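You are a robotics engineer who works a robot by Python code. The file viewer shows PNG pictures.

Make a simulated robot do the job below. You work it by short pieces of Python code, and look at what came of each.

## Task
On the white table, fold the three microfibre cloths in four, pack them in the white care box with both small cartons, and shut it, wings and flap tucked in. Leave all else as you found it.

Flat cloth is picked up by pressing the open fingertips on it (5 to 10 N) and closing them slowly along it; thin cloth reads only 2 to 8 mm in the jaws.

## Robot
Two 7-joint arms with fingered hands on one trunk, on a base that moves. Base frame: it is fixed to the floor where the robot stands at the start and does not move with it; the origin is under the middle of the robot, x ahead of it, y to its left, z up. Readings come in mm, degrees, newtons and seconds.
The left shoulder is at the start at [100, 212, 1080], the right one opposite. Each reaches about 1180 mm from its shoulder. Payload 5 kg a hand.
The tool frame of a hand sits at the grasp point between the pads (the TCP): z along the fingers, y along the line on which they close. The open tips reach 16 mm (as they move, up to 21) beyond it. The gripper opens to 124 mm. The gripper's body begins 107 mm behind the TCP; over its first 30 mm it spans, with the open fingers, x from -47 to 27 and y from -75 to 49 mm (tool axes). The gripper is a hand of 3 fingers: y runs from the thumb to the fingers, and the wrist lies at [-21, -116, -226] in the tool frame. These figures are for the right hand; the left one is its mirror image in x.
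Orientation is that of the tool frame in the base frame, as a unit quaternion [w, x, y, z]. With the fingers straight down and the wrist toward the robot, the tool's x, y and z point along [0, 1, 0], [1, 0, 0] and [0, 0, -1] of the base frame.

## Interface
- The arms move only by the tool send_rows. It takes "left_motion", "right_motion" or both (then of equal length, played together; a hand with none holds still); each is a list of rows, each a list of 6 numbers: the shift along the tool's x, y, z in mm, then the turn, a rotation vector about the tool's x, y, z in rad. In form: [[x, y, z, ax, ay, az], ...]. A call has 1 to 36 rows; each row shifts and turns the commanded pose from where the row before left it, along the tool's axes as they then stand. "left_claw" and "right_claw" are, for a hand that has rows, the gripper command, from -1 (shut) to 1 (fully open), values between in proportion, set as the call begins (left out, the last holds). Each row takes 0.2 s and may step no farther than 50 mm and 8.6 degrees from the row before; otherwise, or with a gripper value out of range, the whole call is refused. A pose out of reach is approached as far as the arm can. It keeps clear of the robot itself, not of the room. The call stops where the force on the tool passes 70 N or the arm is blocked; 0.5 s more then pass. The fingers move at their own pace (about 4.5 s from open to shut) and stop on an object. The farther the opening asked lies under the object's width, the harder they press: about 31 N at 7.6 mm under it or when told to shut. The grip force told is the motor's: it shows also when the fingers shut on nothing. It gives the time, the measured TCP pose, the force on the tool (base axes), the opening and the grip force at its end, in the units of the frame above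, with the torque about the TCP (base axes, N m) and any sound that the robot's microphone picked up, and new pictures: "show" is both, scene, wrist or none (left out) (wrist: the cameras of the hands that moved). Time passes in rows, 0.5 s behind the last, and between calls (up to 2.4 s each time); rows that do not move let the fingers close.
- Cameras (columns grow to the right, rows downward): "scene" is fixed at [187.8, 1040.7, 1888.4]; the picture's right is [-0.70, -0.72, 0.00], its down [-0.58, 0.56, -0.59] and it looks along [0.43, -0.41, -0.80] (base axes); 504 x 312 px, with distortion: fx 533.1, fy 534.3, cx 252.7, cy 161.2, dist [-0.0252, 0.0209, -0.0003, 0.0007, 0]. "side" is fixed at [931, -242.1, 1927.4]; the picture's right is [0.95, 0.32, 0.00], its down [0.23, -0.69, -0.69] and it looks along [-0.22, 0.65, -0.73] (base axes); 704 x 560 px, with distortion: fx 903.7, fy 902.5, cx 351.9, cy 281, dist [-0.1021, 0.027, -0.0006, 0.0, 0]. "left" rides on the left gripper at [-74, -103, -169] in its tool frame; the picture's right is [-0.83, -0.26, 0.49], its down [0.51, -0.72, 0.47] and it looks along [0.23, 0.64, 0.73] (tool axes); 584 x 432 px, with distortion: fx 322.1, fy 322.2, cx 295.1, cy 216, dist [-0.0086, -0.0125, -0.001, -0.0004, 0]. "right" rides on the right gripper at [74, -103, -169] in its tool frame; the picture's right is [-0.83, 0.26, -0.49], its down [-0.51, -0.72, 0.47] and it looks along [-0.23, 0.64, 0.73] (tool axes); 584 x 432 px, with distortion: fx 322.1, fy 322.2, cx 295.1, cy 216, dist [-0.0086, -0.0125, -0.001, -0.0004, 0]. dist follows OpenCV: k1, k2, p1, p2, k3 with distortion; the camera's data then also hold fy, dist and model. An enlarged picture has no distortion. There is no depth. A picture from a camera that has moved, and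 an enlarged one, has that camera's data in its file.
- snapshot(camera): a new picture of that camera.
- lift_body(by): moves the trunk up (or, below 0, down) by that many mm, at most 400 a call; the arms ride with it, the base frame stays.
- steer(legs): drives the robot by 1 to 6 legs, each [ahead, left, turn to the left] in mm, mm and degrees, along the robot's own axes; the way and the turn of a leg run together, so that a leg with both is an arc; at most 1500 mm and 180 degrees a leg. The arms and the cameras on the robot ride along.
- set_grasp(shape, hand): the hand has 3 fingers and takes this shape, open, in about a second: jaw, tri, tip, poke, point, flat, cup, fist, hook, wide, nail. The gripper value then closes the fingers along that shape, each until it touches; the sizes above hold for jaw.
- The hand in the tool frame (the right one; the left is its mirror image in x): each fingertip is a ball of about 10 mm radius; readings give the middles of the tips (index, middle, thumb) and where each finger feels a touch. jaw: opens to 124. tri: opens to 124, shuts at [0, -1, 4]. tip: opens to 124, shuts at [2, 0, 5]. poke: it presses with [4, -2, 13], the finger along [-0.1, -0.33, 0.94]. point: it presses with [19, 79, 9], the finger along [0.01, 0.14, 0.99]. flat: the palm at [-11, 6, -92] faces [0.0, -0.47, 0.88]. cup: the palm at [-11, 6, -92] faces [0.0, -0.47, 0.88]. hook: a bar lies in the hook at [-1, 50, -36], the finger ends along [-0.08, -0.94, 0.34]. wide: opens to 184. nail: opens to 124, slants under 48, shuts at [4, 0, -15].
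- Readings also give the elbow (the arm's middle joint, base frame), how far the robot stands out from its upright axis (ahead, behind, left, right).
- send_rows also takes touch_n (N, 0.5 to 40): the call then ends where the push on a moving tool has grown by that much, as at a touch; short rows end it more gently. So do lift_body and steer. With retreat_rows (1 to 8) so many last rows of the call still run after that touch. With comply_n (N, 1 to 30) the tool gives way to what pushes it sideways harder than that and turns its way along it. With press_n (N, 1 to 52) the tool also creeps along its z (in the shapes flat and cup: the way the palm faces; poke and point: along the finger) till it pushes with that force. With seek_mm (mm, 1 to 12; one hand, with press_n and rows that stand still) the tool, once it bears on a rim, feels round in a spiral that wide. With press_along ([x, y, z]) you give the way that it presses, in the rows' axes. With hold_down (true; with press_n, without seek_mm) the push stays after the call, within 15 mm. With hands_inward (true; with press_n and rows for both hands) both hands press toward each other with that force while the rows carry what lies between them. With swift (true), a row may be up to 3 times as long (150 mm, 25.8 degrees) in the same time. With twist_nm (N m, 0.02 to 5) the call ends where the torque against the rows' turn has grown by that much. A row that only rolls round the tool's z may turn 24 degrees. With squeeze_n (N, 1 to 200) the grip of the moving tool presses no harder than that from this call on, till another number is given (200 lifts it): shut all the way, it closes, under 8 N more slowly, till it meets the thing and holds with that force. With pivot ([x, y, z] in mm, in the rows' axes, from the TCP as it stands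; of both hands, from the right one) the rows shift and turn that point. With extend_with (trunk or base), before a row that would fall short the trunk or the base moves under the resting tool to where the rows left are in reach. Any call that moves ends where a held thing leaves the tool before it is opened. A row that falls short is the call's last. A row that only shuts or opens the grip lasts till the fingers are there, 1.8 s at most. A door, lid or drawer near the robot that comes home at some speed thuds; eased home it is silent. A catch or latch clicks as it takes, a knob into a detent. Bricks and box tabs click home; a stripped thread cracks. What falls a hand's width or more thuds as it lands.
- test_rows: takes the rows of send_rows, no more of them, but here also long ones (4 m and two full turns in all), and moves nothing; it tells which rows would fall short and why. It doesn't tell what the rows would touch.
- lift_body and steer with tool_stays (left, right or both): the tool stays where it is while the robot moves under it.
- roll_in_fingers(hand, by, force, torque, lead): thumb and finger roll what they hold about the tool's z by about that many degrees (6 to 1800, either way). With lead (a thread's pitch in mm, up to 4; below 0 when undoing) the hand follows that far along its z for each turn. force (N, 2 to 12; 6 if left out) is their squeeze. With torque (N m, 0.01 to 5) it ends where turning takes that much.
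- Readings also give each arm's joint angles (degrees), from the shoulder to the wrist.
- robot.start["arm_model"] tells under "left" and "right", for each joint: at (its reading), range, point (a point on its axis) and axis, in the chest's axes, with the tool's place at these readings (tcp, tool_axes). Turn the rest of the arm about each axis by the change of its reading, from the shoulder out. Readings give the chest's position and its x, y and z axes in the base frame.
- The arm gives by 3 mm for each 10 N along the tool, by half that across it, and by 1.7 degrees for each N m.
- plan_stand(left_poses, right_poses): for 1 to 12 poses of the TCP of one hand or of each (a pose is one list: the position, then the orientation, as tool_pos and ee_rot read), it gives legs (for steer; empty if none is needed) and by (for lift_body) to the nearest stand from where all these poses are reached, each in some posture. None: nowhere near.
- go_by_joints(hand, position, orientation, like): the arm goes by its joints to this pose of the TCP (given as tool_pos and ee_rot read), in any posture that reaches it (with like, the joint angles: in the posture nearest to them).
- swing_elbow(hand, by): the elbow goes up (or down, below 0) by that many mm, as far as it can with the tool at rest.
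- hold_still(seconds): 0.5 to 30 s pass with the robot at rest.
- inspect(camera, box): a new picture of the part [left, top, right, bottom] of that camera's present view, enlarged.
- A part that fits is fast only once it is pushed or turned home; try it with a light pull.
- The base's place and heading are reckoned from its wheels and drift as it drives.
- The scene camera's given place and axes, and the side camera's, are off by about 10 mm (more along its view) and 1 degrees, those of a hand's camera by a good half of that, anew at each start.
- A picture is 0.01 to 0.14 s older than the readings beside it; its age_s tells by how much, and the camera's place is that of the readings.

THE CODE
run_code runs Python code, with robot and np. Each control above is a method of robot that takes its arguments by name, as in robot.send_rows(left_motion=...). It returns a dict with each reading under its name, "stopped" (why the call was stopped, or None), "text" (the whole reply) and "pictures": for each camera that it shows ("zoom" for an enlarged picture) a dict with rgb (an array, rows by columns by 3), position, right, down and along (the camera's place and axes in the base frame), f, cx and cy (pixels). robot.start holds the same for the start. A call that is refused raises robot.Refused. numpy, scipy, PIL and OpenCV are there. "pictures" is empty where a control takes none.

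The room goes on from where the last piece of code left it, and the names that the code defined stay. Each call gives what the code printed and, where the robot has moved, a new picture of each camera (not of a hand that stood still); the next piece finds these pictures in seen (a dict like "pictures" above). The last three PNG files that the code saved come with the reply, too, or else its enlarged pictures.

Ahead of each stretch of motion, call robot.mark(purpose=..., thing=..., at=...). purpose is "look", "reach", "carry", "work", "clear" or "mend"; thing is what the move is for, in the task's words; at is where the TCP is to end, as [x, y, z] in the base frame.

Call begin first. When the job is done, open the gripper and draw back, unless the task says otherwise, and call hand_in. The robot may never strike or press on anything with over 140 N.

Request:
begin()

```text
The code runs in /workdir/runs/start0.
t: 0.0
left_tool_pos: [415.3, 572.4, 962.9]
left_ee_rot: [0.0, 0.707, 0.708, 0.0]
left_wrist_force: [0.0, 0.0, 0.0]
left_ft_torque: [0.0, 0.0, 0.0]
left_gripper_width: 123.5
left_grasp_force: 0.0
left_shape: jaw
left_fingertips: [[-9.0, 70.9, 4.3], [16.2, 71.4, 4.7], [-0.3, -71.7, 1.6]]
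left_joint angles: [2.1, 57.4, 74.7, 131.5, 82.9, -97.0, 9.9]
left_elbow: [-21.0, 632.9, 886.0]
right_tool_pos: [694.2, 33.0, 950.4]
right_ee_rot: [0.001, 0.705, 0.709, 0.0]
right_wrist_force: [0.0, 0.0, 0.0]
right_ft_torque: [0.0, 0.0, 0.0]
right_gripper_width: 123.8
right_grasp_force: 0.1
right_shape: jaw
right_fingertips: [[8.8, 70.4, 3.7], [-16.1, 71.9, 4.8], [-0.3, -71.9, 2.1]]
right_joint angles: [128.4, 30.3, -79.5, 118.1, 59.5, -96.5, 82.9]
right_elbow: [531.0, -422.0, 1100.1]
trunk travel left (down, up): [-268.0, 295.0]
robot x, y, heading: [-0.7, -1.1, -0.1]
stands out: [790.0, 300.0, 710.0, 500.0]
chest position: [84.3, 0.1, 1091.8]
chest axes: [[0.804, -0.0001, -0.5946], [0.0001, 1.0, 0.0], [0.5946, 0.0, 0.804]]
at 0 s; pictures: scene, right, left, side
```

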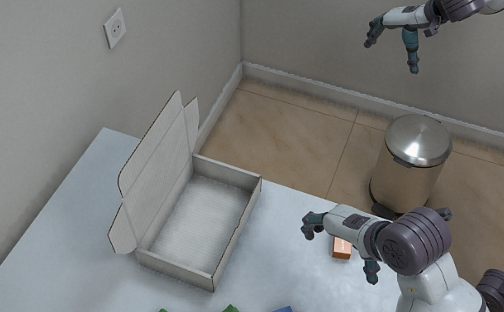

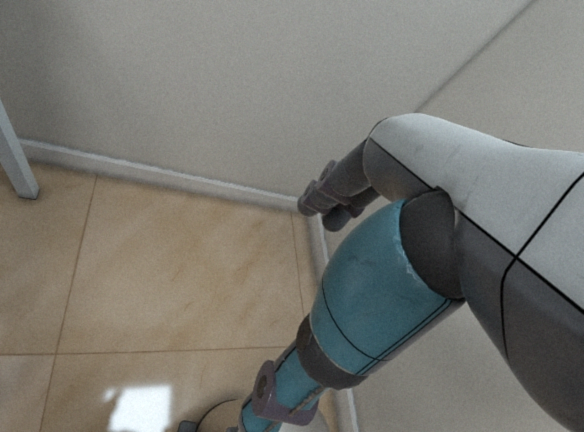

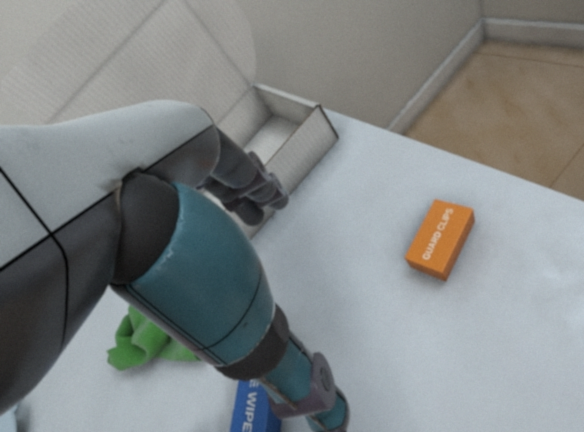

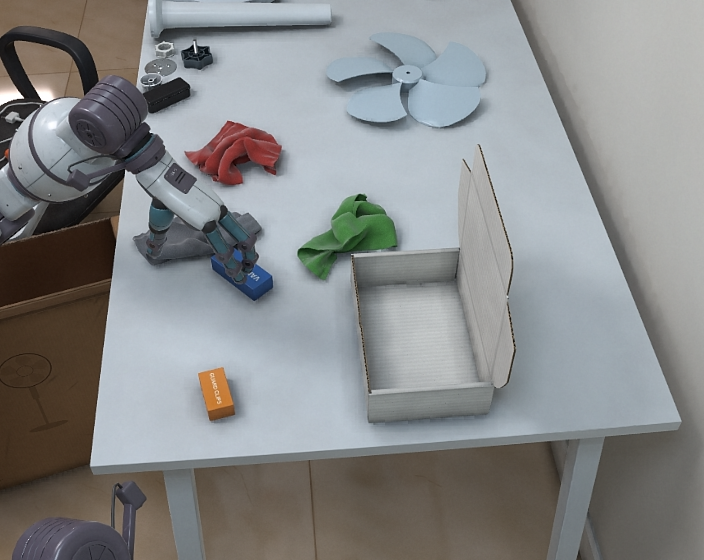

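```python
import numpy as np, cv2, json
from PIL import Image
print(robot.start.keys())
print(robot.start['text'])
print(robot.start['arm_model'])
for k,v in robot.start['pictures'].items():
    print(k,{a:(b if a!='rgb' else b.shape) for a,b in v.items()})
r=robot.inspect(camera='side',box=[110,100,410,330])
print(r['text'])
print({a:(b if a!='rgb' else b.shape) for a,b in r['pictures']['zoom'].items()})
r=robot.inspect(camera='side',box=[320,130,560,440])
r=robot.inspect(camera='scene',box=[90,80,290,300])
```

```text
dict_keys(['stopped', 'text', 't', 'left_tool_pos', 'left_ee_rot', 'left_wrist_force', 'left_ft_torque', 'left_gripper_width', 'left_grasp_force', 'left_shape', 'left_fingertips', 'left_joint angles', 'left_elbow', 'right_tool_pos', 'right_ee_rot', 'right_wrist_force', 'right_ft_torque', 'right_gripper_width', 'right_grasp_force', 'right_shape', 'right_fingertips', 'right_joint angles', 'right_elbow', 'trunk travel left (down, up)', 'robot x, y, heading', 'stands out', 'chest position', 'chest axes', 'pictures', 'arm_model'])
t: 0.0
left_tool_pos: [415.3, 572.4, 962.9]
left_ee_rot: [0.0, 0.707, 0.708, 0.0]
left_wrist_force: [0.0, 0.0, 0.0]
left_ft_torque: [0.0, 0.0, 0.0]
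left_gripper_width: 123.5
left_grasp_force: 0.0
left_shape: jaw
left_fingertips: [[-9.0, 70.9, 4.3], [16.2, 71.4, 4.7], [-0.3, -71.7, 1.6]]
left_joint angles: [2.1, 57.4, 74.7, 131.5, 82.9, -97.0, 9.9]
left_elbow: [-21.0, 632.9, 886.0]
right_tool_pos: [694.2, 33.0, 950.4]
right_ee_rot: [0.001, 0.705, 0.709, 0.0]
right_wrist_force: [0.0, 0.0, 0.0]
right_ft_torque: [0.0, 0.0, 0.0]
right_gripper_width: 123.8
right_grasp_force: 0.1
right_shape: jaw
right_fingertips: [[8.8, 70.4, 3.7], [-16.1, 71.9, 4.8], [-0.3, -71.9, 2.1]]
right_joint angles: [128.4, 30.3, -79.5, 118.1, 59.5, -96.5, 82.9]
right_elbow: [531.0, -422.0, 1100.1]
trunk travel left (down, up): [-268.0, 295.0]
robot x, y, heading: [-0.7, -1.1, -0.1]
stands out: [790.0, 300.0, 710.0, 500.0]
chest position: [84.3, 0.1, 1091.8]
chest axes: [[0.804, -0.0001, -0.5946], [0.0001, 1.0, 0.0], [0.5946, 0.0, 0.804]]
{'left': {'at': [2.09, 57.38, 74.7, 131.52, 82.88, -97.0, 9.86], 'range': [[-66.0, 170.0], [-23.0, 147.0], [-147.0, 147.0], [2.0, 144.0], [-164.0, 164.0], [-115.0, 115.0], [-172.0, 172.0]], 'point': [[20.0, 127.9, 0.0], [20.0, 211.7, 0.0], [22.8, 332.6, -77.3], [37.8, 633.3, -228.3], [66.8, 644.5, -85.8], [115.5, 593.7, 206.1], [168.2, 593.8, 190.5]], 'axis': [[0.0, -1.0, 0.0], [0.9993, 0.0, 0.0365], [-0.0197, -0.8422, 0.5388], [0.972, -0.1422, -0.1868], [-0.1621, 0.1689, -0.9722], [-0.0481, -0.9854, -0.1632], [-0.9585, -0.0005, 0.285]], 'slides': [False, False, False, False, False, False, False], 'tcp': [342.6, 572.5, 93.5], 'tool_axes': [[-0.0007, 1.0, -0.0009], [0.8045, 0.0011, 0.594], [0.594, -0.0003, -0.8045]]}, 'right': {'at': [128.36, 30.26, -79.52, 118.07, 59.51, -96.45, 82.89], 'range': [[-66.0, 170.0], [-23.0, 147.0], [-147.0, 147.0], [2.0, 144.0], [-164.0, 164.0], [-115.0, 115.0], [-172.0, 172.0]], 'point':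 [[20.0, -128.0, 0.0], [20.0, -211.7, 0.0], [117.2, -284.1, 76.9], [353.9, -422.3, 272.6], [369.4, -284.6, 317.7], [346.8, 11.7, 361.2], [399.5, 11.7, 345.7]], 'axis': [[0.0, -1.0, 0.0], [0.6205, 0.0, -0.7842], [0.6773, -0.504, 0.536], [-0.6821, -0.1571, 0.7142], [-0.0754, 0.9866, 0.145], [0.2808, -0.1186, 0.9524], [0.9592, 0.0009, -0.2827]], 'slides': [False, False, False, False, False, False, False], 'tcp': [574.1, 33.0, 249.0], 'tool_axes': [[-0.0023, 1.0, -0.0047], [0.803, 0.0047, 0.596], [0.596, -0.0024, -0.803]]}}
scene {'position': array([ 187.8, 1040.7, 1888.4]), 'right': array([-0.696, -0.718,  0.   ]), 'down': array([-0.5774,  0.5596, -0.5945]), 'along': array([ 0.4269, -0.4138, -0.8041]), 'f': 533.1, 'cx': 252.7, 'cy': 161.2, 'fy': 534.3, 'dist': array([-0.0252,  0.0209, -0.0003,  0.0007,  0.    ]), 'model': 'radial', 'age_s': 0.092, 'rgb': (312, 504, 3)}
right {'position': array([ 589. ,  107.1, 1118.5]), 'right': array([ 0.2644, -0.8288,  0.493 ]), 'down': array([-0.7185, -0.5103, -0.4725]), 'along': array([ 0.6432, -0.2293, -0.7305]), 'f': 322.1, 'cx': 295.1, 'cy': 216.0, 'fy': 322.2, 'dist': array([-0.0086, -0.0125, -0.001 , -0.0004,  0.    ]), 'model': 'radial', 'age_s': 0.049, 'rgb': (432, 584, 3)}
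left {'position': array([ 313.7,  499.2, 1132.4]), 'right': array([-0.2614, -0.8294, -0.4937]), 'down': array([-0.7222,  0.5074, -0.4701]), 'along': array([ 0.6404,  0.2336, -0.7316]), 'f': 322.1, 'cx': 295.1, 'cy': 216.0, 'fy': 322.2, 'dist': array([-0.0086, -0.0125, -0.001 , -0.0004,  0.    ]), 'model': 'radial', 'age_s': 0.024, 'rgb': (432, 584, 3)}
side {'position': array([ 931. , -242.1, 1927.4]), 'right': array([0.9488, 0.316 , 0.    ]), 'down': array([ 0.2298, -0.6901, -0.6862]), 'along': array([-0.2168,  0.6511, -0.7274]), 'f': 903.7, 'cx': 351.9, 'cy': 281.0, 'fy': 902.5, 'dist': array([-0.1021,  0.027 , -0.0006,  0.    ,  0.    ]), 'model': 'radial', 'age_s': 0.081, 'rgb': (560, 704, 3)}
2.32 times; it has an f, cx and cy of its own
{'position': array([ 931. , -242.1, 1927.4]), 'right': array([0.9488, 0.316 , 0.    ]), 'down': array([ 0.2298, -0.6901, -0.6862]), 'along': array([-0.2168,  0.6511, -0.7274]), 'f': 2100.0, 'cx': 568.3, 'cy': 436.9, 'age_s': 0.081, 'rgb': (563, 704, 3)}
at 0 s; pictures: 002_zoom.png, 003_zoom.png, 004_zoom.png
```

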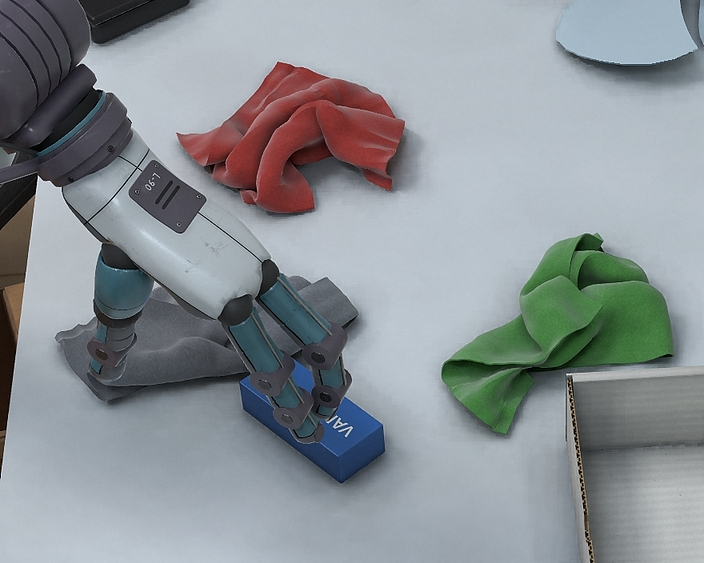

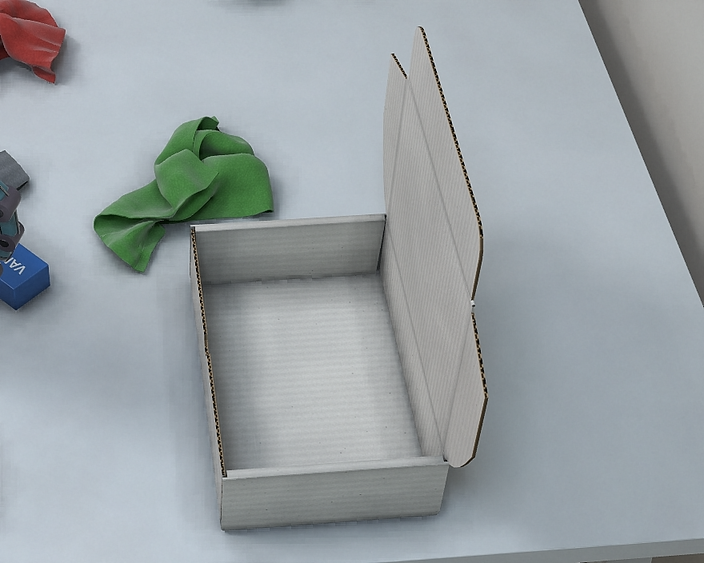

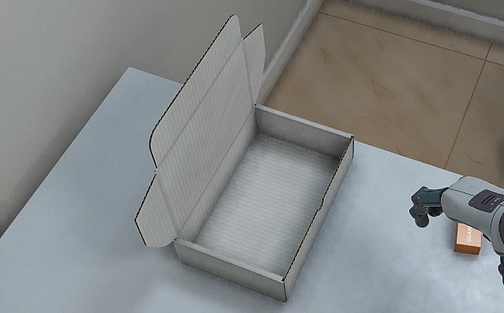

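```python
import os
from scipy.spatial.transform import Rotation as Rot
def ray(p,u,v):
    f=p['f']; fy=p.get('fy',f)
    if 'dist' in p and p['dist'] is not None:
        K=np.array([[f,0,p['cx']],[0,fy,p['cy']],[0,0,1.]])
        x,y=cv2.undistortPoints(np.array([[[u,v]]],float),K,np.array(p['dist'],float))[0,0]
    else:
        x=(u-p['cx'])/f; y=(v-p['cy'])/fy
    d=np.array(p['right'])*x+np.array(p['down'])*y+np.array(p['along'])
    return np.array(p['position'],float), d/np.linalg.norm(d)
def onz(p,u,v,z):
    o,d=ray(p,u,v); return o+d*(z-o[2])/d[2]
def proj(p,X):
    X=np.atleast_2d(np.array(X,float))-p['position']
    c=np.stack([X@p['right'],X@p['down'],X@p['along']],1)
    f=p['f']; fy=p.get('fy',f)
    K=np.array([[f,0,p['cx']],[0,fy,p['cy']],[0,0,1.]])
    d=np.array(p['dist'],float) if 'dist' in p else np.zeros(5)
    return cv2.projectPoints(c,np.zeros(3),np.zeros(3),K,d)[0][:,0]
def tri(obs):
    A=np.zeros((3,3));b=np.zeros(3);rs=[]
    for p,u,v in obs:
        o,d=ray(p,u,v);M=np.eye(3)-np.outer(d,d);A+=M;b+=M@o;rs.append((o,M))
    X=np.linalg.solve(A,b)
    return X,[round(float(np.linalg.norm(M@(X-o))),1) for o,M in rs]
def zoom(cam,box): return robot.inspect(camera=cam,box=list(box))['pictures']['zoom']
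def save(p,name,scale=1):
    im=Image.fromarray(np.asarray(p['rgb'] if isinstance(p,dict) else p).astype(np.uint8))
    if scale!=1: im=im.resize((int(im.width*scale),int(im.height*scale)),Image.LANCZOS)
    im.save(name)
np.set_printoptions(precision=1,suppress=True)
S0=robot.start['pictures']
side=S0['side'];scene=S0['scene'];L0=S0['left'];R0=S0['right']
# table corner (far right near end)
print('table corner',tri([(side,680,422),(scene,104,127)]))
print('box near-front top corner',tri([(side,369,393),(scene,261,178),(L0,320,105)]))
print('box far-front top corner',tri([(side,351,254),(scene,214,278)]))
print('box near-back top',tri([(side,494,385),(scene,194,154)]))
print('box far-back top',tri([(side,460,249),(scene,137,250)]))
zs_box=zoom('side',[330,130,530,440]); save(zs_box,'a.png',1.5)
zc_box=zoom('scene',[100,80,270,300]); save(zc_box,'b.png',2.5)
save(L0,'c.png',2)
```

```text
table corner (array([1164.8,  674.5,  757.9]), [4.2, 4.2])
box near-front top corner (array([702.7, 510.9, 849.4]), [4.8, 16.3, 16.8])
box far-front top corner (array([583.8, 777.6, 849.6]), [6.0, 6.0])
box near-back top (array([870.4, 591.5, 837.6]), [7.5, 7.5])
box far-back top (array([753.7, 853.2, 842.1]), [7.3, 7.3])
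at 0 s; pictures: a.png, b.png, c.png
```

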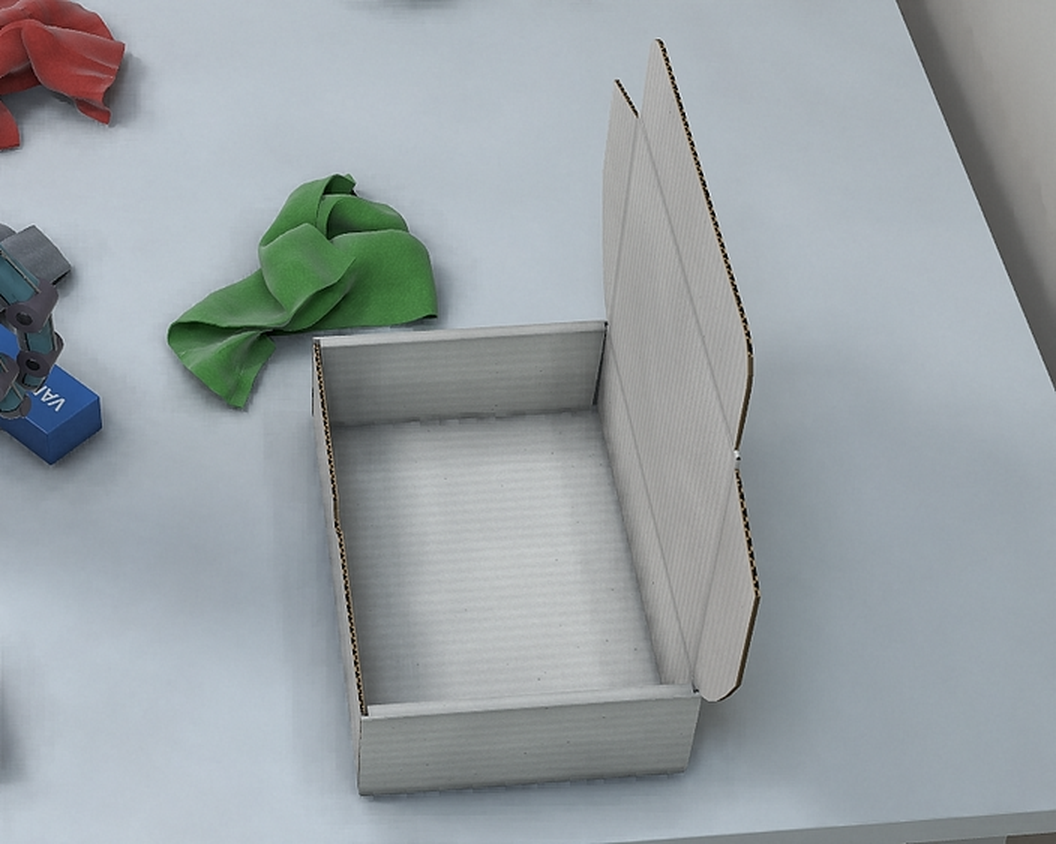

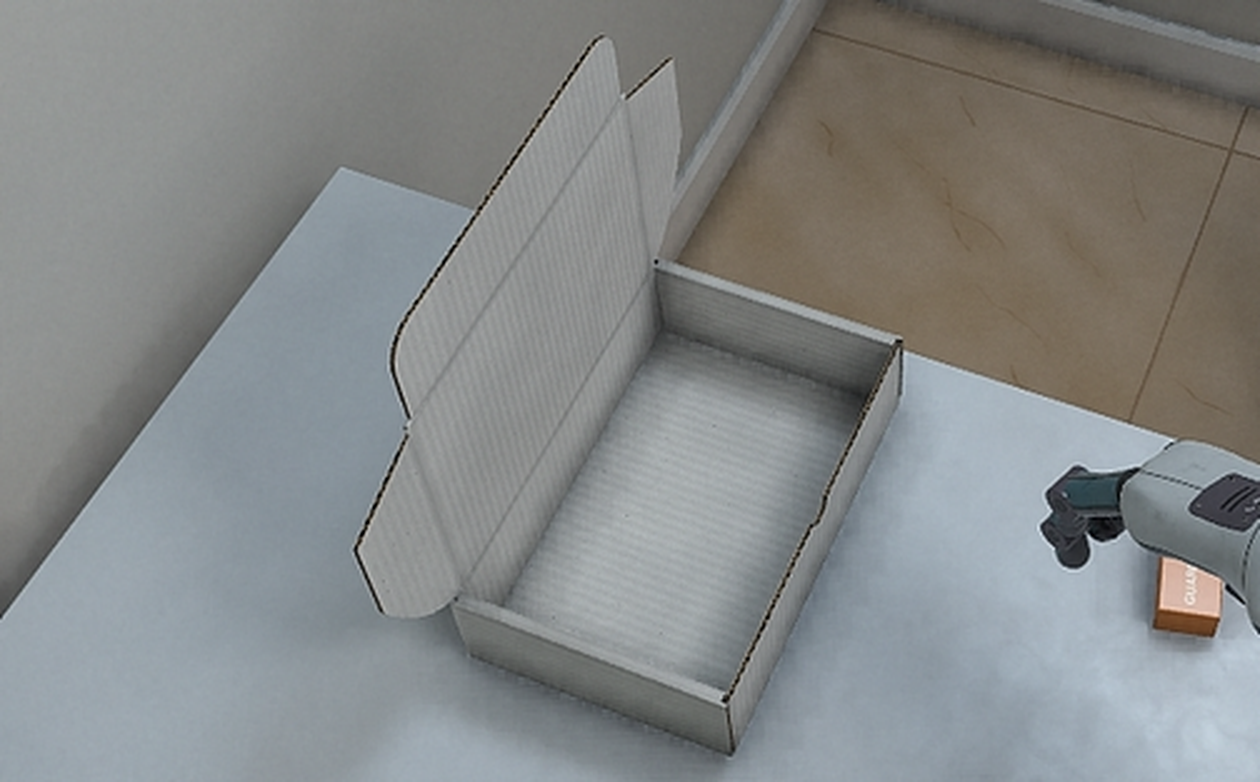

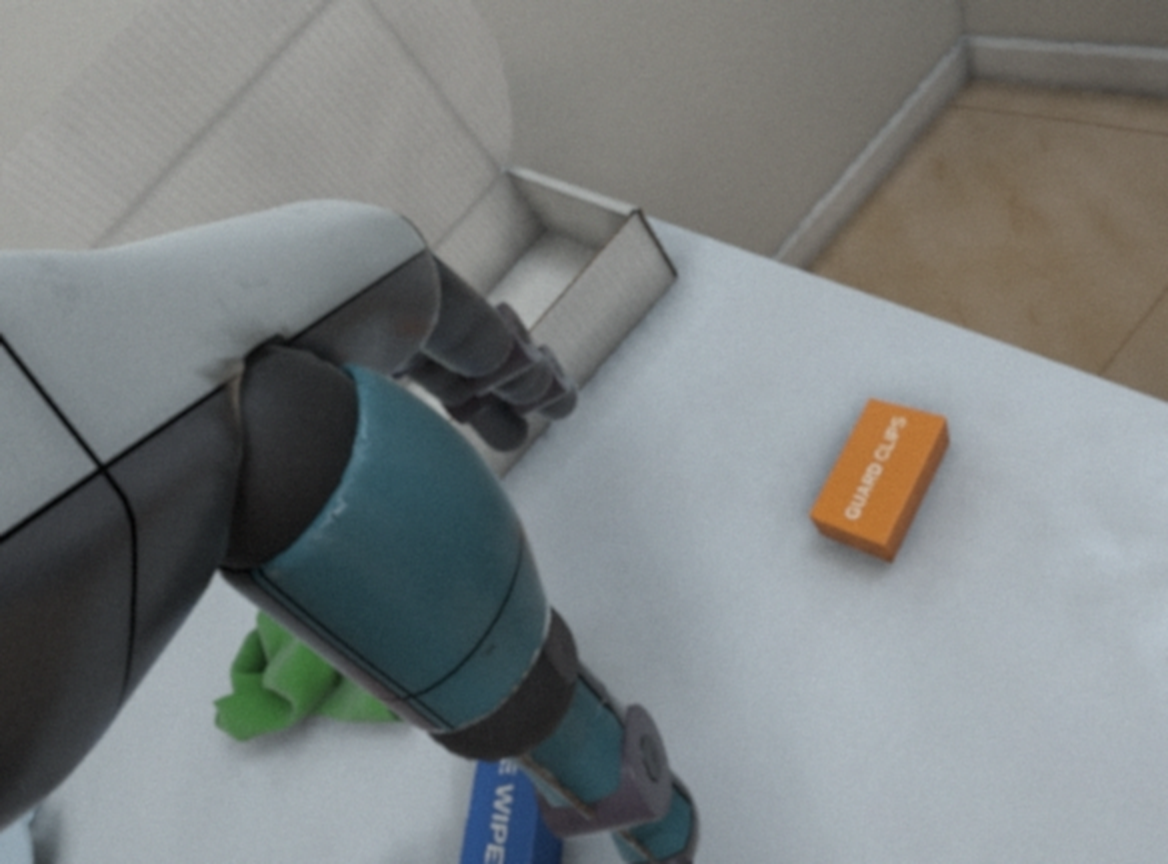

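```python
def topdown(p,x0,x1,y0,y1,z,s=1.0,grid=100):
    # picture: x to the up, y to the left
    W=int((y1-y0)*s);H=int((x1-x0)*s)
    yy=y1-(np.arange(W)+.5)/s; xx=x1-(np.arange(H)+.5)/s
    X=np.stack([np.repeat(xx,W),np.tile(yy,H),np.full(W*H,z)],1)
    uv=proj(p,X).reshape(H,W,2).astype(np.float32)
    im=cv2.remap(np.asarray(p['rgb']).astype(np.uint8),uv[...,0],uv[...,1],cv2.INTER_CUBIC)
    im=np.ascontiguousarray(im)
    if grid:
        for gx in range(int(np.ceil(x0/grid))*grid,int(x1),grid):
            r=int((x1-gx)*s); im[r:r+1,::3]=(255,255,0); cv2.putText(im,str(gx),(2,r-2),0,.4,(255,0,0),1)
        for gy in range(int(np.ceil(y0/grid))*grid,int(y1),grid):
            c=int((y1-gy)*s); im[::3,c:c+1]=(255,255,0); cv2.putText(im,str(gy),(c+2,12),0,.4,(255,0,0),1)
    return im
save(topdown(side,-400,1300,-100,1800,757,0.65),'a.png')
for n,(u,v) in dict(tc_nl=(91,466),tc_nr=(680,422),tl_far=(150,0),tr_far=(512,0),red=(236,152),grey=(195,240),green=(350,235),blue=(243,275),orange=(217,394),fan=(407,78),boxnf=(369,422),boxnb=(489,413)).items():
    print(n,onz(side,u,v,757))
z1=zoom('side',[0,0,352,280]); save(z1,'b.png',1.5)
z2=zoom('side',[0,200,352,560]); save(z2,'c.png',1.5)
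```

```text
tc_nl [330.2 316.6 757. ]
tc_nr [1168.6  678.7  757. ]
tl_far [-225.1 1585.5  757. ]
tr_far [ 658.5 1877.   757. ]
red [ 239. 1078.  757.]
grey [271.  812.9 757. ]
green [541.4 916.8 757. ]
blue [392.1 757.8 757. ]
orange [456.2 501.5 757. ]
fan [ 500.3 1448.3  757. ]
boxnf [702.8 527.5 757. ]
boxnb [876.7 602.7 757. ]
at 0 s; pictures: a.png, b.png, c.png
```

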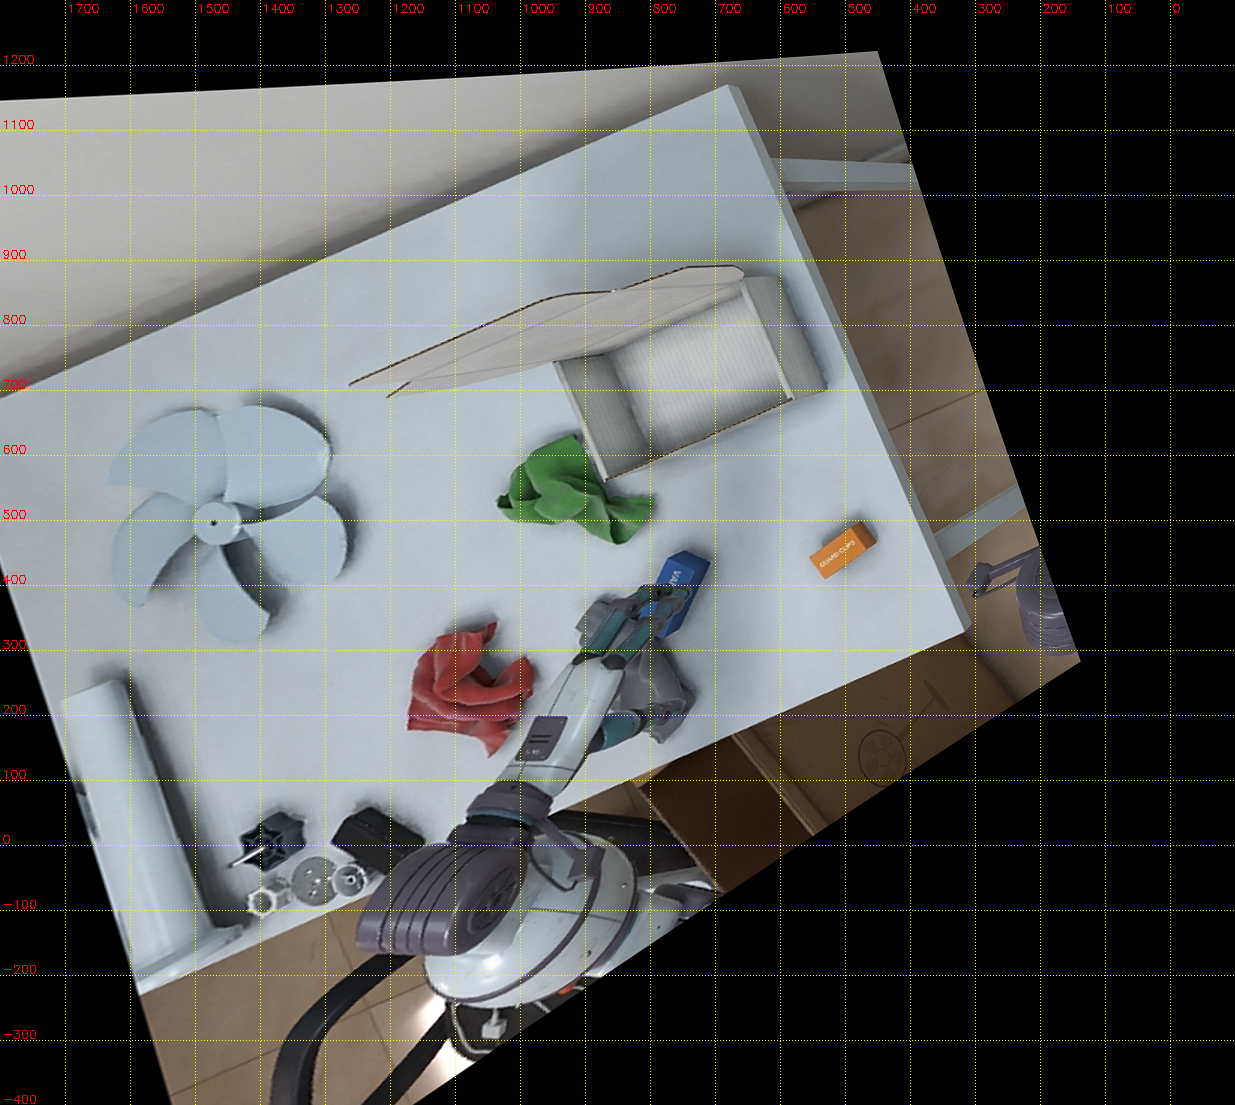

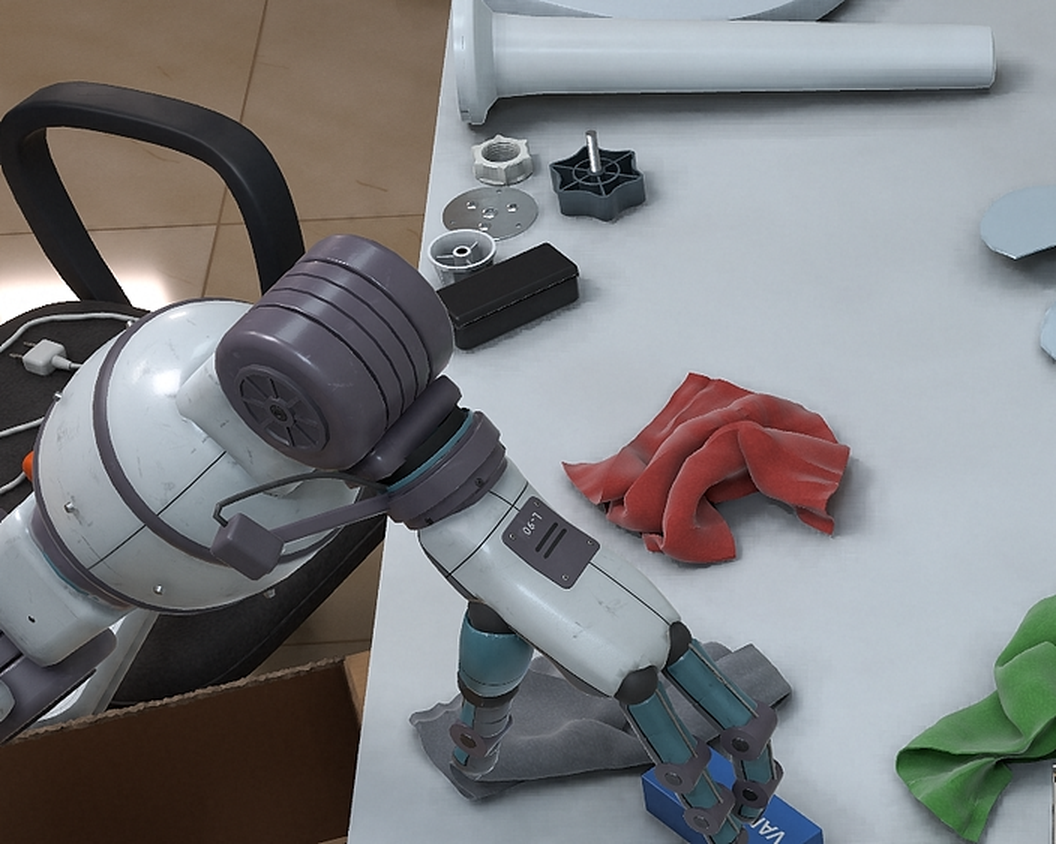

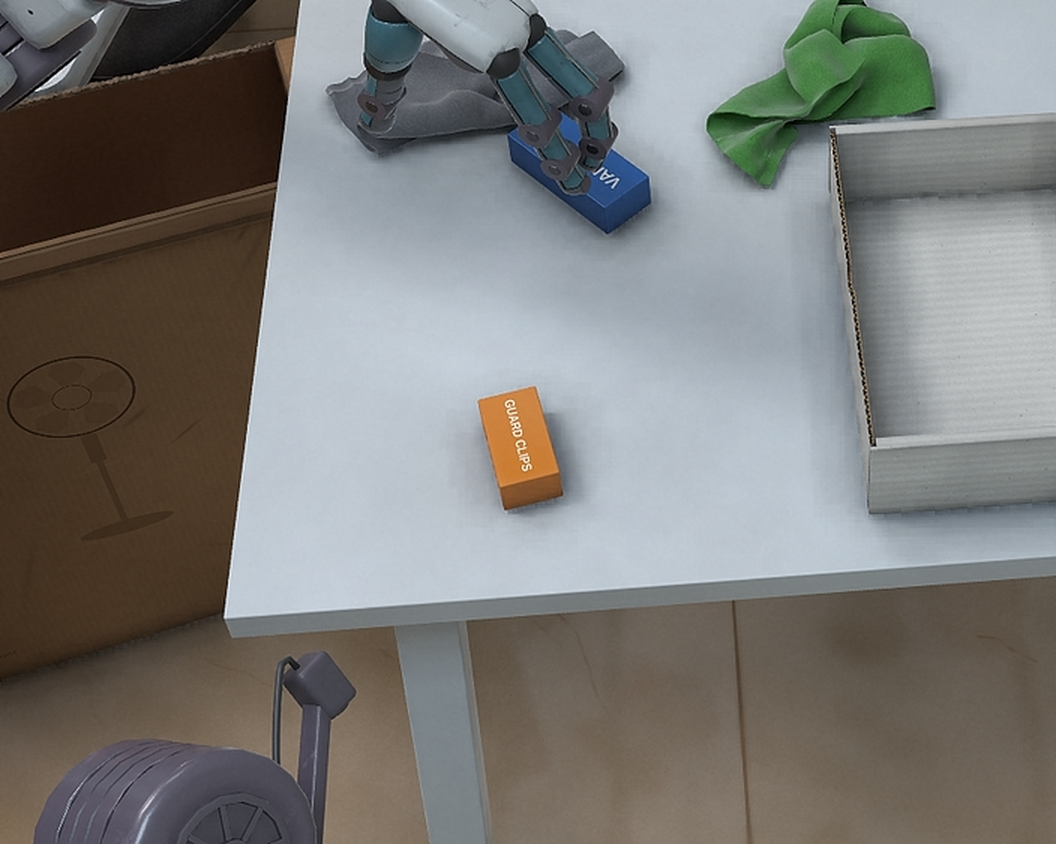

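```python
T0=np.array([330.2,316.6]); TH=np.radians(23.4)
Uv=np.array([np.cos(TH),np.sin(TH)]); Vv=np.array([-np.sin(TH),np.cos(TH)])
def uv(X):
    X=np.array(X,float); d=X[:2]-T0
    return np.array([d@Uv,d@Vv]+list(X[2:3]))
def xyz(u,v,z): 
    p=T0+u*Uv+v*Vv; return np.array([p[0],p[1],z])
print('robot',uv([0,0,0]),'side',uv(side['position']),'scene',uv(scene['position']))
for n,(a,b) in dict(cb1=(0,491),cb2=(91,463),legL=(197,560)).items():
    print(n,uv(onz(side,a,b,0)))
for z in (450,550,650):
    print(z,[uv(onz(side,a,b,z)) for a,b in [(0,309),(110,280),(0,246),(112,219)]])
print('bin',[uv(onz(scene,a,b,0)) for a,b in [(372,200),(400,212),(420,205)]], [uv(onz(scene,418,138,z)) for z in (300,400,450)])
print('room corner',uv(onz(scene,244,76,0)),uv(onz(scene,503,150,0)),uv(onz(scene,196,155,0)))
print('scene view on table',[uv(onz(scene,a,b,757)) for a,b in [(0,0),(503,0),(503,311),(0,311)]])
print('scene view at 1000',[uv(onz(scene,a,b,1000)) for a,b in [(0,0),(503,0),(503,311),(0,311)]])
print('side view at 1000',[uv(onz(side,a,b,1000)) for a,b in [(0,0),(703,0),(703,559),(0,559)]])
print('R0 leg',uv(onz(R0,28,198,0)),'corner',uv(onz(R0,318,225,0)), 'bin', uv(onz(R0,200,420,0)))
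save(zoom('scene',[250,0,504,312]),'a.png',2)
save(zoom('side',[0,360,300,560]),'b.png',1.5)
save(R0,'c.png',1.5)
```

```text
robot [-428.8 -159.4    0. ] side [ 329.5 -751.4 1927.4] scene [ 156.9  721.1 1888.4]
cb1 [-431.6  430.     0. ]
cb2 [-214.   494.8    0. ]
legL [ 57.1 213.4   0. ]
450 [array([-334. ,  619.5,  450. ]), array([-95.3, 687.8, 450. ]), array([-370.6,  823.1,  450. ]), array([-110.5,  893.5,  450. ])]
550 [array([-289.1,  526.7,  550. ]), array([-66.6, 590.4, 550. ]), array([-323.2,  716.5,  550. ]), array([-80.7, 782.2, 550. ])]
650 [array([-244.2,  433.9,  650. ]), array([-37.8, 492.9, 650. ]), array([-275.8,  610. ,  650. ]), array([-50.9, 670.8, 650. ])]
bin [array([ 152.7, -573.7,    0. ]), array([  30.7, -561. ,    0. ]), array([ -38.6, -626.2,    0. ])] [array([  62.8, -708.4,  300. ]), array([  68.7, -618.4,  400. ]), array([  71.7, -573.4,  450. ])]
room corner [  933.4 -1040.4     0. ] [ -323.6 -1056.4     0. ] [ 937.  -504.1    0. ]
scene view on table [array([1539. , -353.3,  757. ]), array([  -51.8, -1010.6,   757. ]), array([-186.8,  115.3,  757. ]), array([834. , 538.4, 757. ])]
scene view at 1000 [array([1242.1, -122.6, 1000. ]), array([  -7. , -638.7, 1000. ]), array([-113. ,  245.4, 1000. ]), array([ 688.5,  577.6, 1000. ])]
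side view at 1000 [array([-250.3,  980.2, 1000. ]), array([1198.5,  853.9, 1000. ]), array([ 758.3, -338.8, 1000. ]), array([ -22.4, -270.9, 1000. ])]
R0 leg [774.7 -24.5   0. ] corner [  894.6 -1135.6     0. ] bin [ 129.7 -603.6    0. ]
at 0 s; pictures: a.png, b.png, c.png
```

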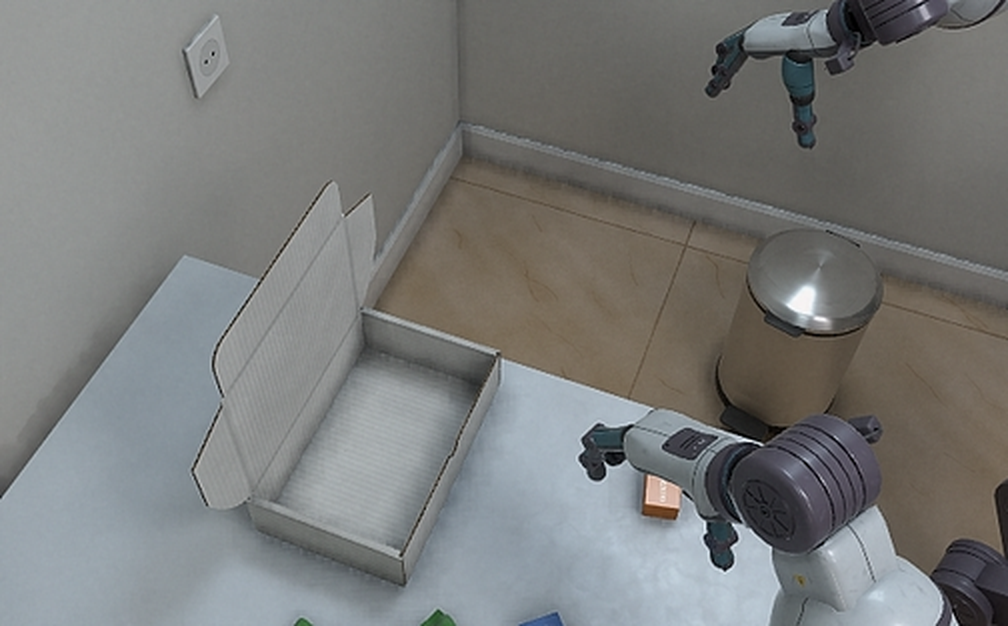

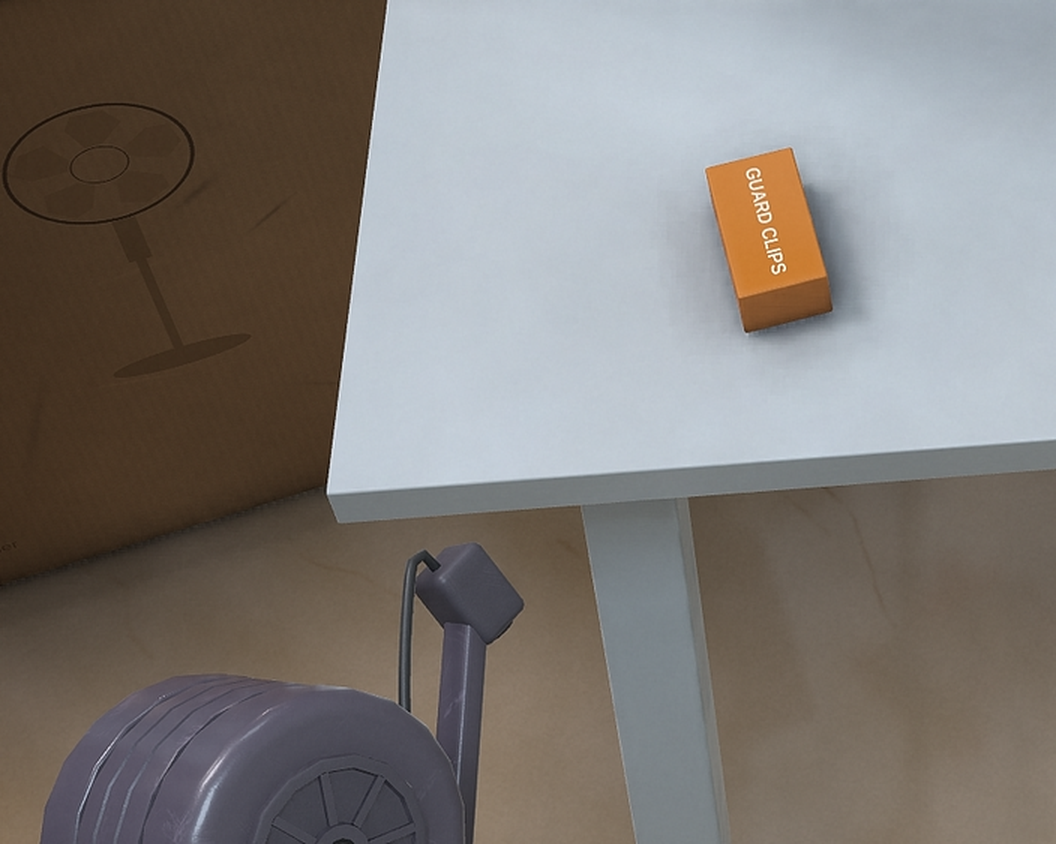

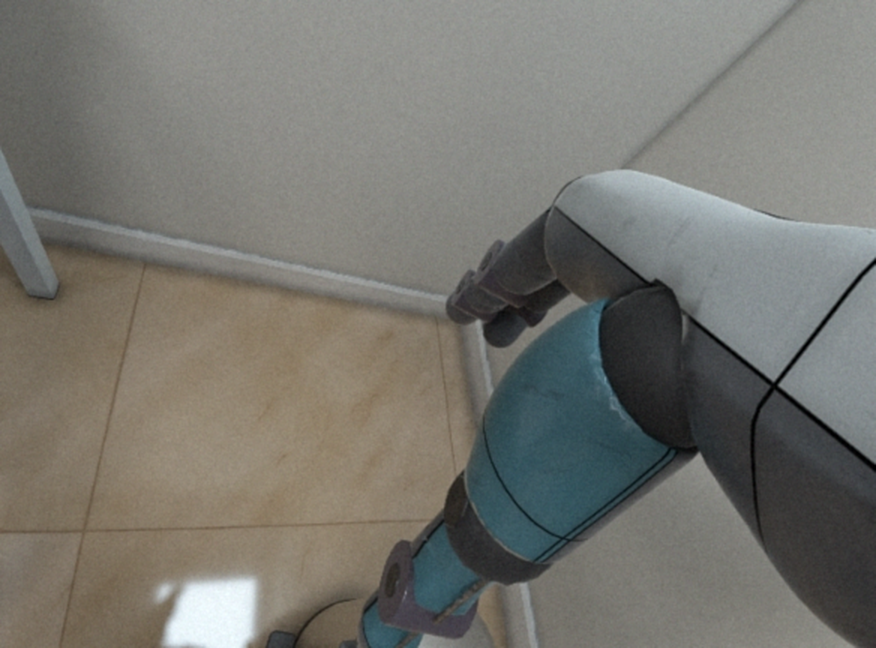

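```python
zr=zoom('side',[175,105,295,200]); save(zr,'a.png',1.6)
zg=zoom('side',[288,188,408,283]); save(zg,'b.png',1.6)
zy=zoom('side',[125,190,285,310]); save(zy,'c.png',1.6)
print(zr['rgb'].shape,zr['f'])
```

```text
(563, 704, 3) 5246.4
at 0 s; pictures: a.png, b.png, c.png
```

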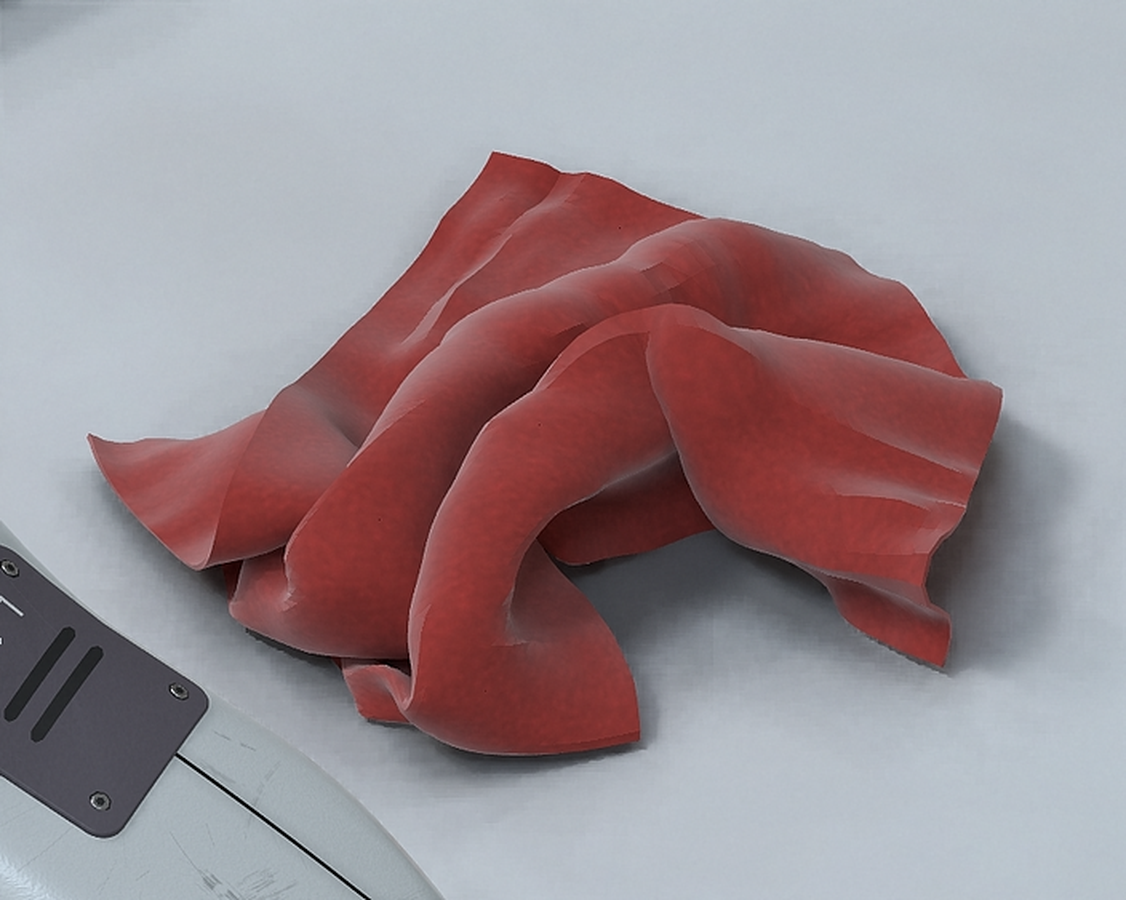

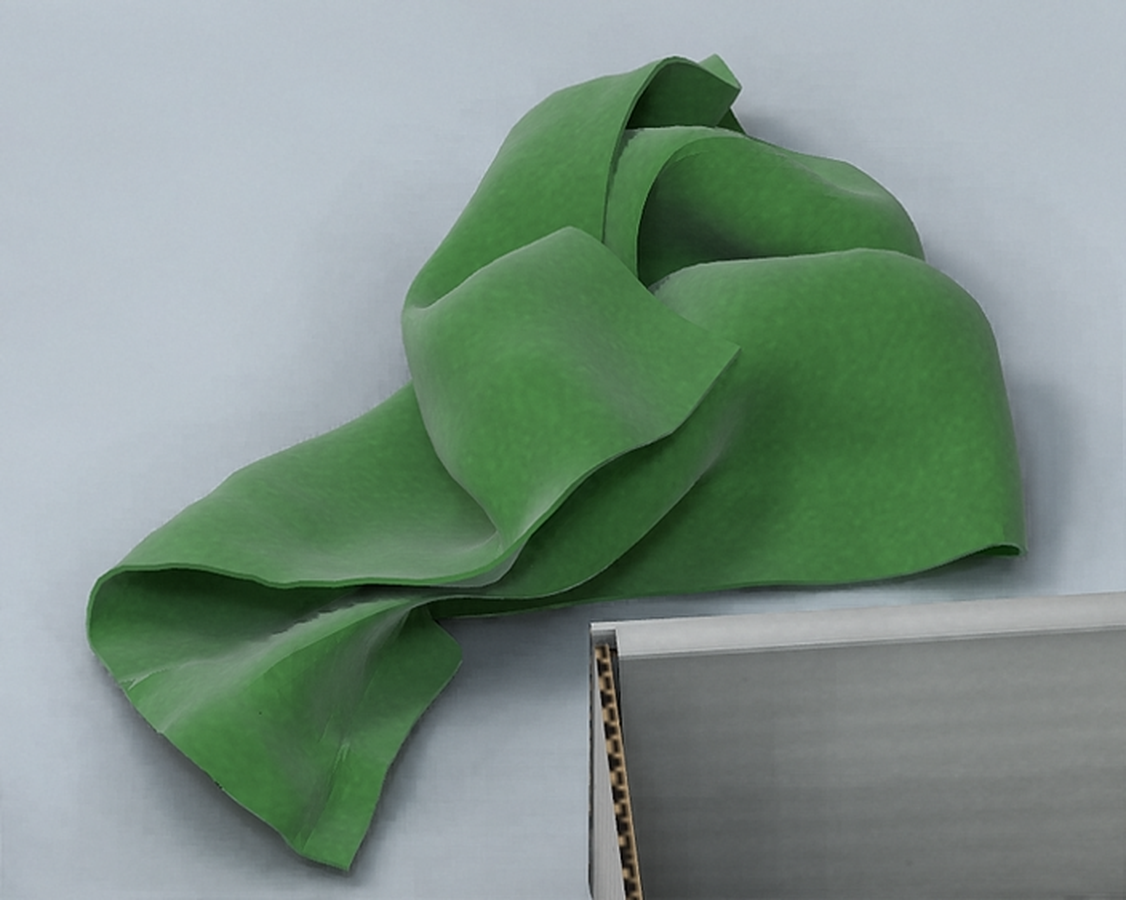

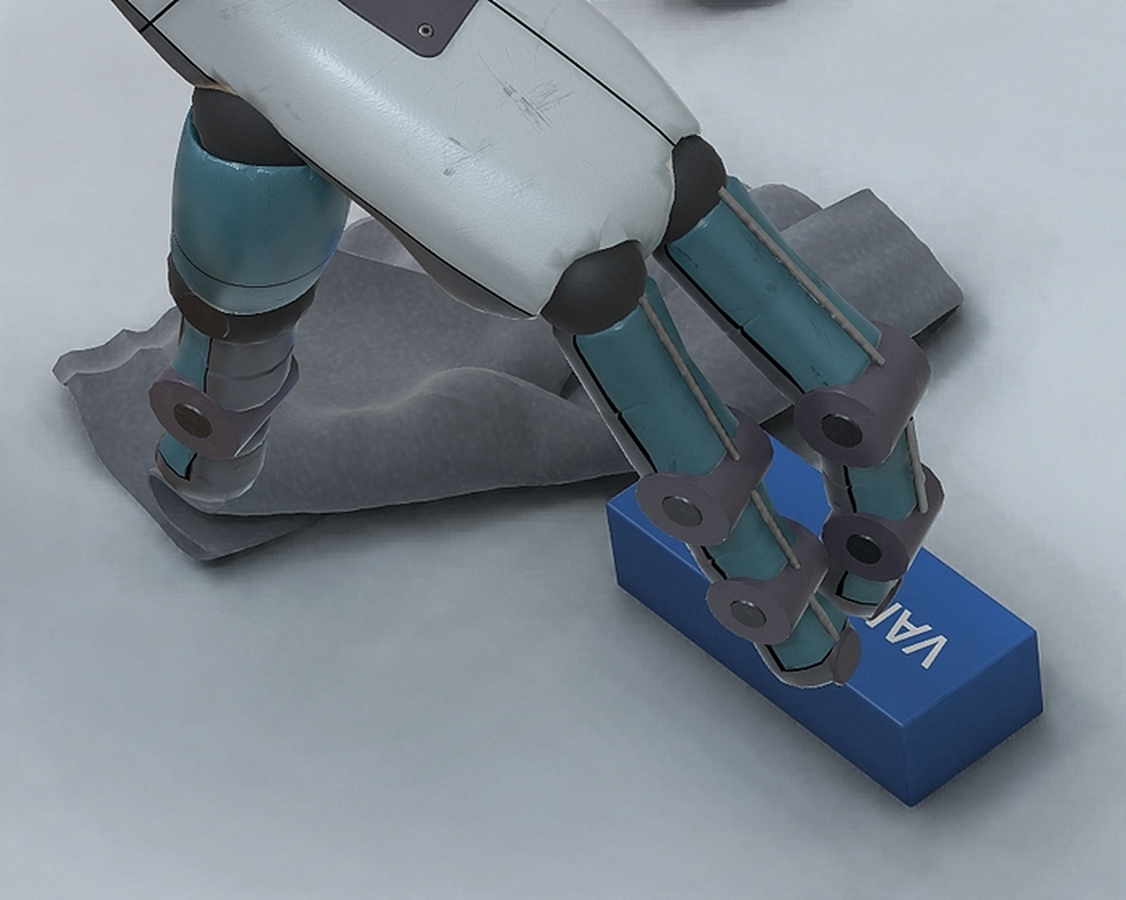

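```python
AM=robot.start['arm_model']
def fk(hand,q,full=False):
    m=AM[hand];R=np.eye(3);t=np.zeros(3);pts=[];axs=[]
    for i in range(7):
        a=np.array(m['axis'][i]);p=np.array(m['point'][i])
        pts.append(R@p+t);axs.append(R@a)
        Ri=Rot.from_rotvec(a/np.linalg.norm(a)*np.radians(q[i]-m['at'][i])).as_matrix()
        t=R@(p-Ri@p)+t;R=R@Ri
    P=R@np.array(m['tcp'])+t; Rt=R@np.array(m['tool_axes']).T
    return (P,Rt,np.array(pts),np.array(axs)) if full else (P,Rt)
st=robot.start
C=np.array(st['chest position']);CA=np.array(st['chest axes']).T
for h in ('left','right'):
    P,Rt,pts,axs=fk(h,st[h+'_joint angles'],True)
    print(h,CA@P+C,st[h+'_tool_pos']);print((CA@Rt).round(2));print((pts@CA.T+C)); print(np.linalg.norm(np.diff(pts,axis=0),axis=1))
def tmap(p,u0,u1,v0,v1,z,s=1.0,grid=50):
    # picture: u up, v to the left
    W=int((v1-v0)*s);H=int((u1-u0)*s)
    vv=v1-(np.arange(W)+.5)/s; uu=u1-(np.arange(H)+.5)/s
    U=np.repeat(uu,W);V=np.tile(vv,H)
    XY=T0+U[:,None]*Uv+V[:,None]*Vv
    X=np.c_[XY,np.full(W*H,z)]
    m=proj(p,X).reshape(H,W,2).astype(np.float32)
    im=np.ascontiguousarray(cv2.remap(np.asarray(p['rgb']).astype(np.uint8),m[...,0],m[...,1],cv2.INTER_CUBIC))
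    if grid:
        for g in range(int(np.ceil(u0/grid))*grid,int(u1),grid):
            r=int((u1-g)*s); im[r:r+1,::4]=(255,255,0); cv2.putText(im,str(g),(2,r-2),0,.4,(255,0,0),1)
        for g in range(int(np.ceil(v0/grid))*grid,int(v1),grid):
            c=int((v1-g)*s); im[::4,c:c+1]=(255,255,0); cv2.putText(im,str(g),(c+2,12),0,.4,(255,0,0),1)
    return im
save(tmap(side,-100,950,-50,1150,757,1.0,100),'a.png')
```

```text
left [415.5 572.6 963.4] [415.3, 572.4, 962.9]
[[-0.  1. -0.]
 [ 1.  0. -0.]
 [-0. -0. -1.]]
[[ 100.4  128.  1079.9]
 [ 100.4  211.8 1079.9]
 [  56.7  332.7 1016.1]
 [ -20.9  633.5  885.9]
 [  87.2  644.7  983.2]
 [ 299.8  593.9 1189. ]
 [ 332.9  594.  1145.1]]
[ 83.8 143.5 336.8 145.9 300.3  55. ]
right [694.   32.5 951.2] [694.2, 33.0, 950.4]
[[-0.  1.  0.]
 [ 1.  0. -0.]
 [-0.  0. -1.]]
[[ 100.4 -127.9 1079.9]
 [ 100.4 -211.6 1079.9]
 [ 224.2 -284.1 1084. ]
 [ 530.7 -422.5 1100.8]
 [ 570.  -284.9 1128. ]
 [ 577.7   11.4 1176.5]
 [ 610.9   11.4 1132.7]]
[ 83.7 143.5 336.8 145.7 300.3  54.9]
at 0 s; pictures: a.png
```

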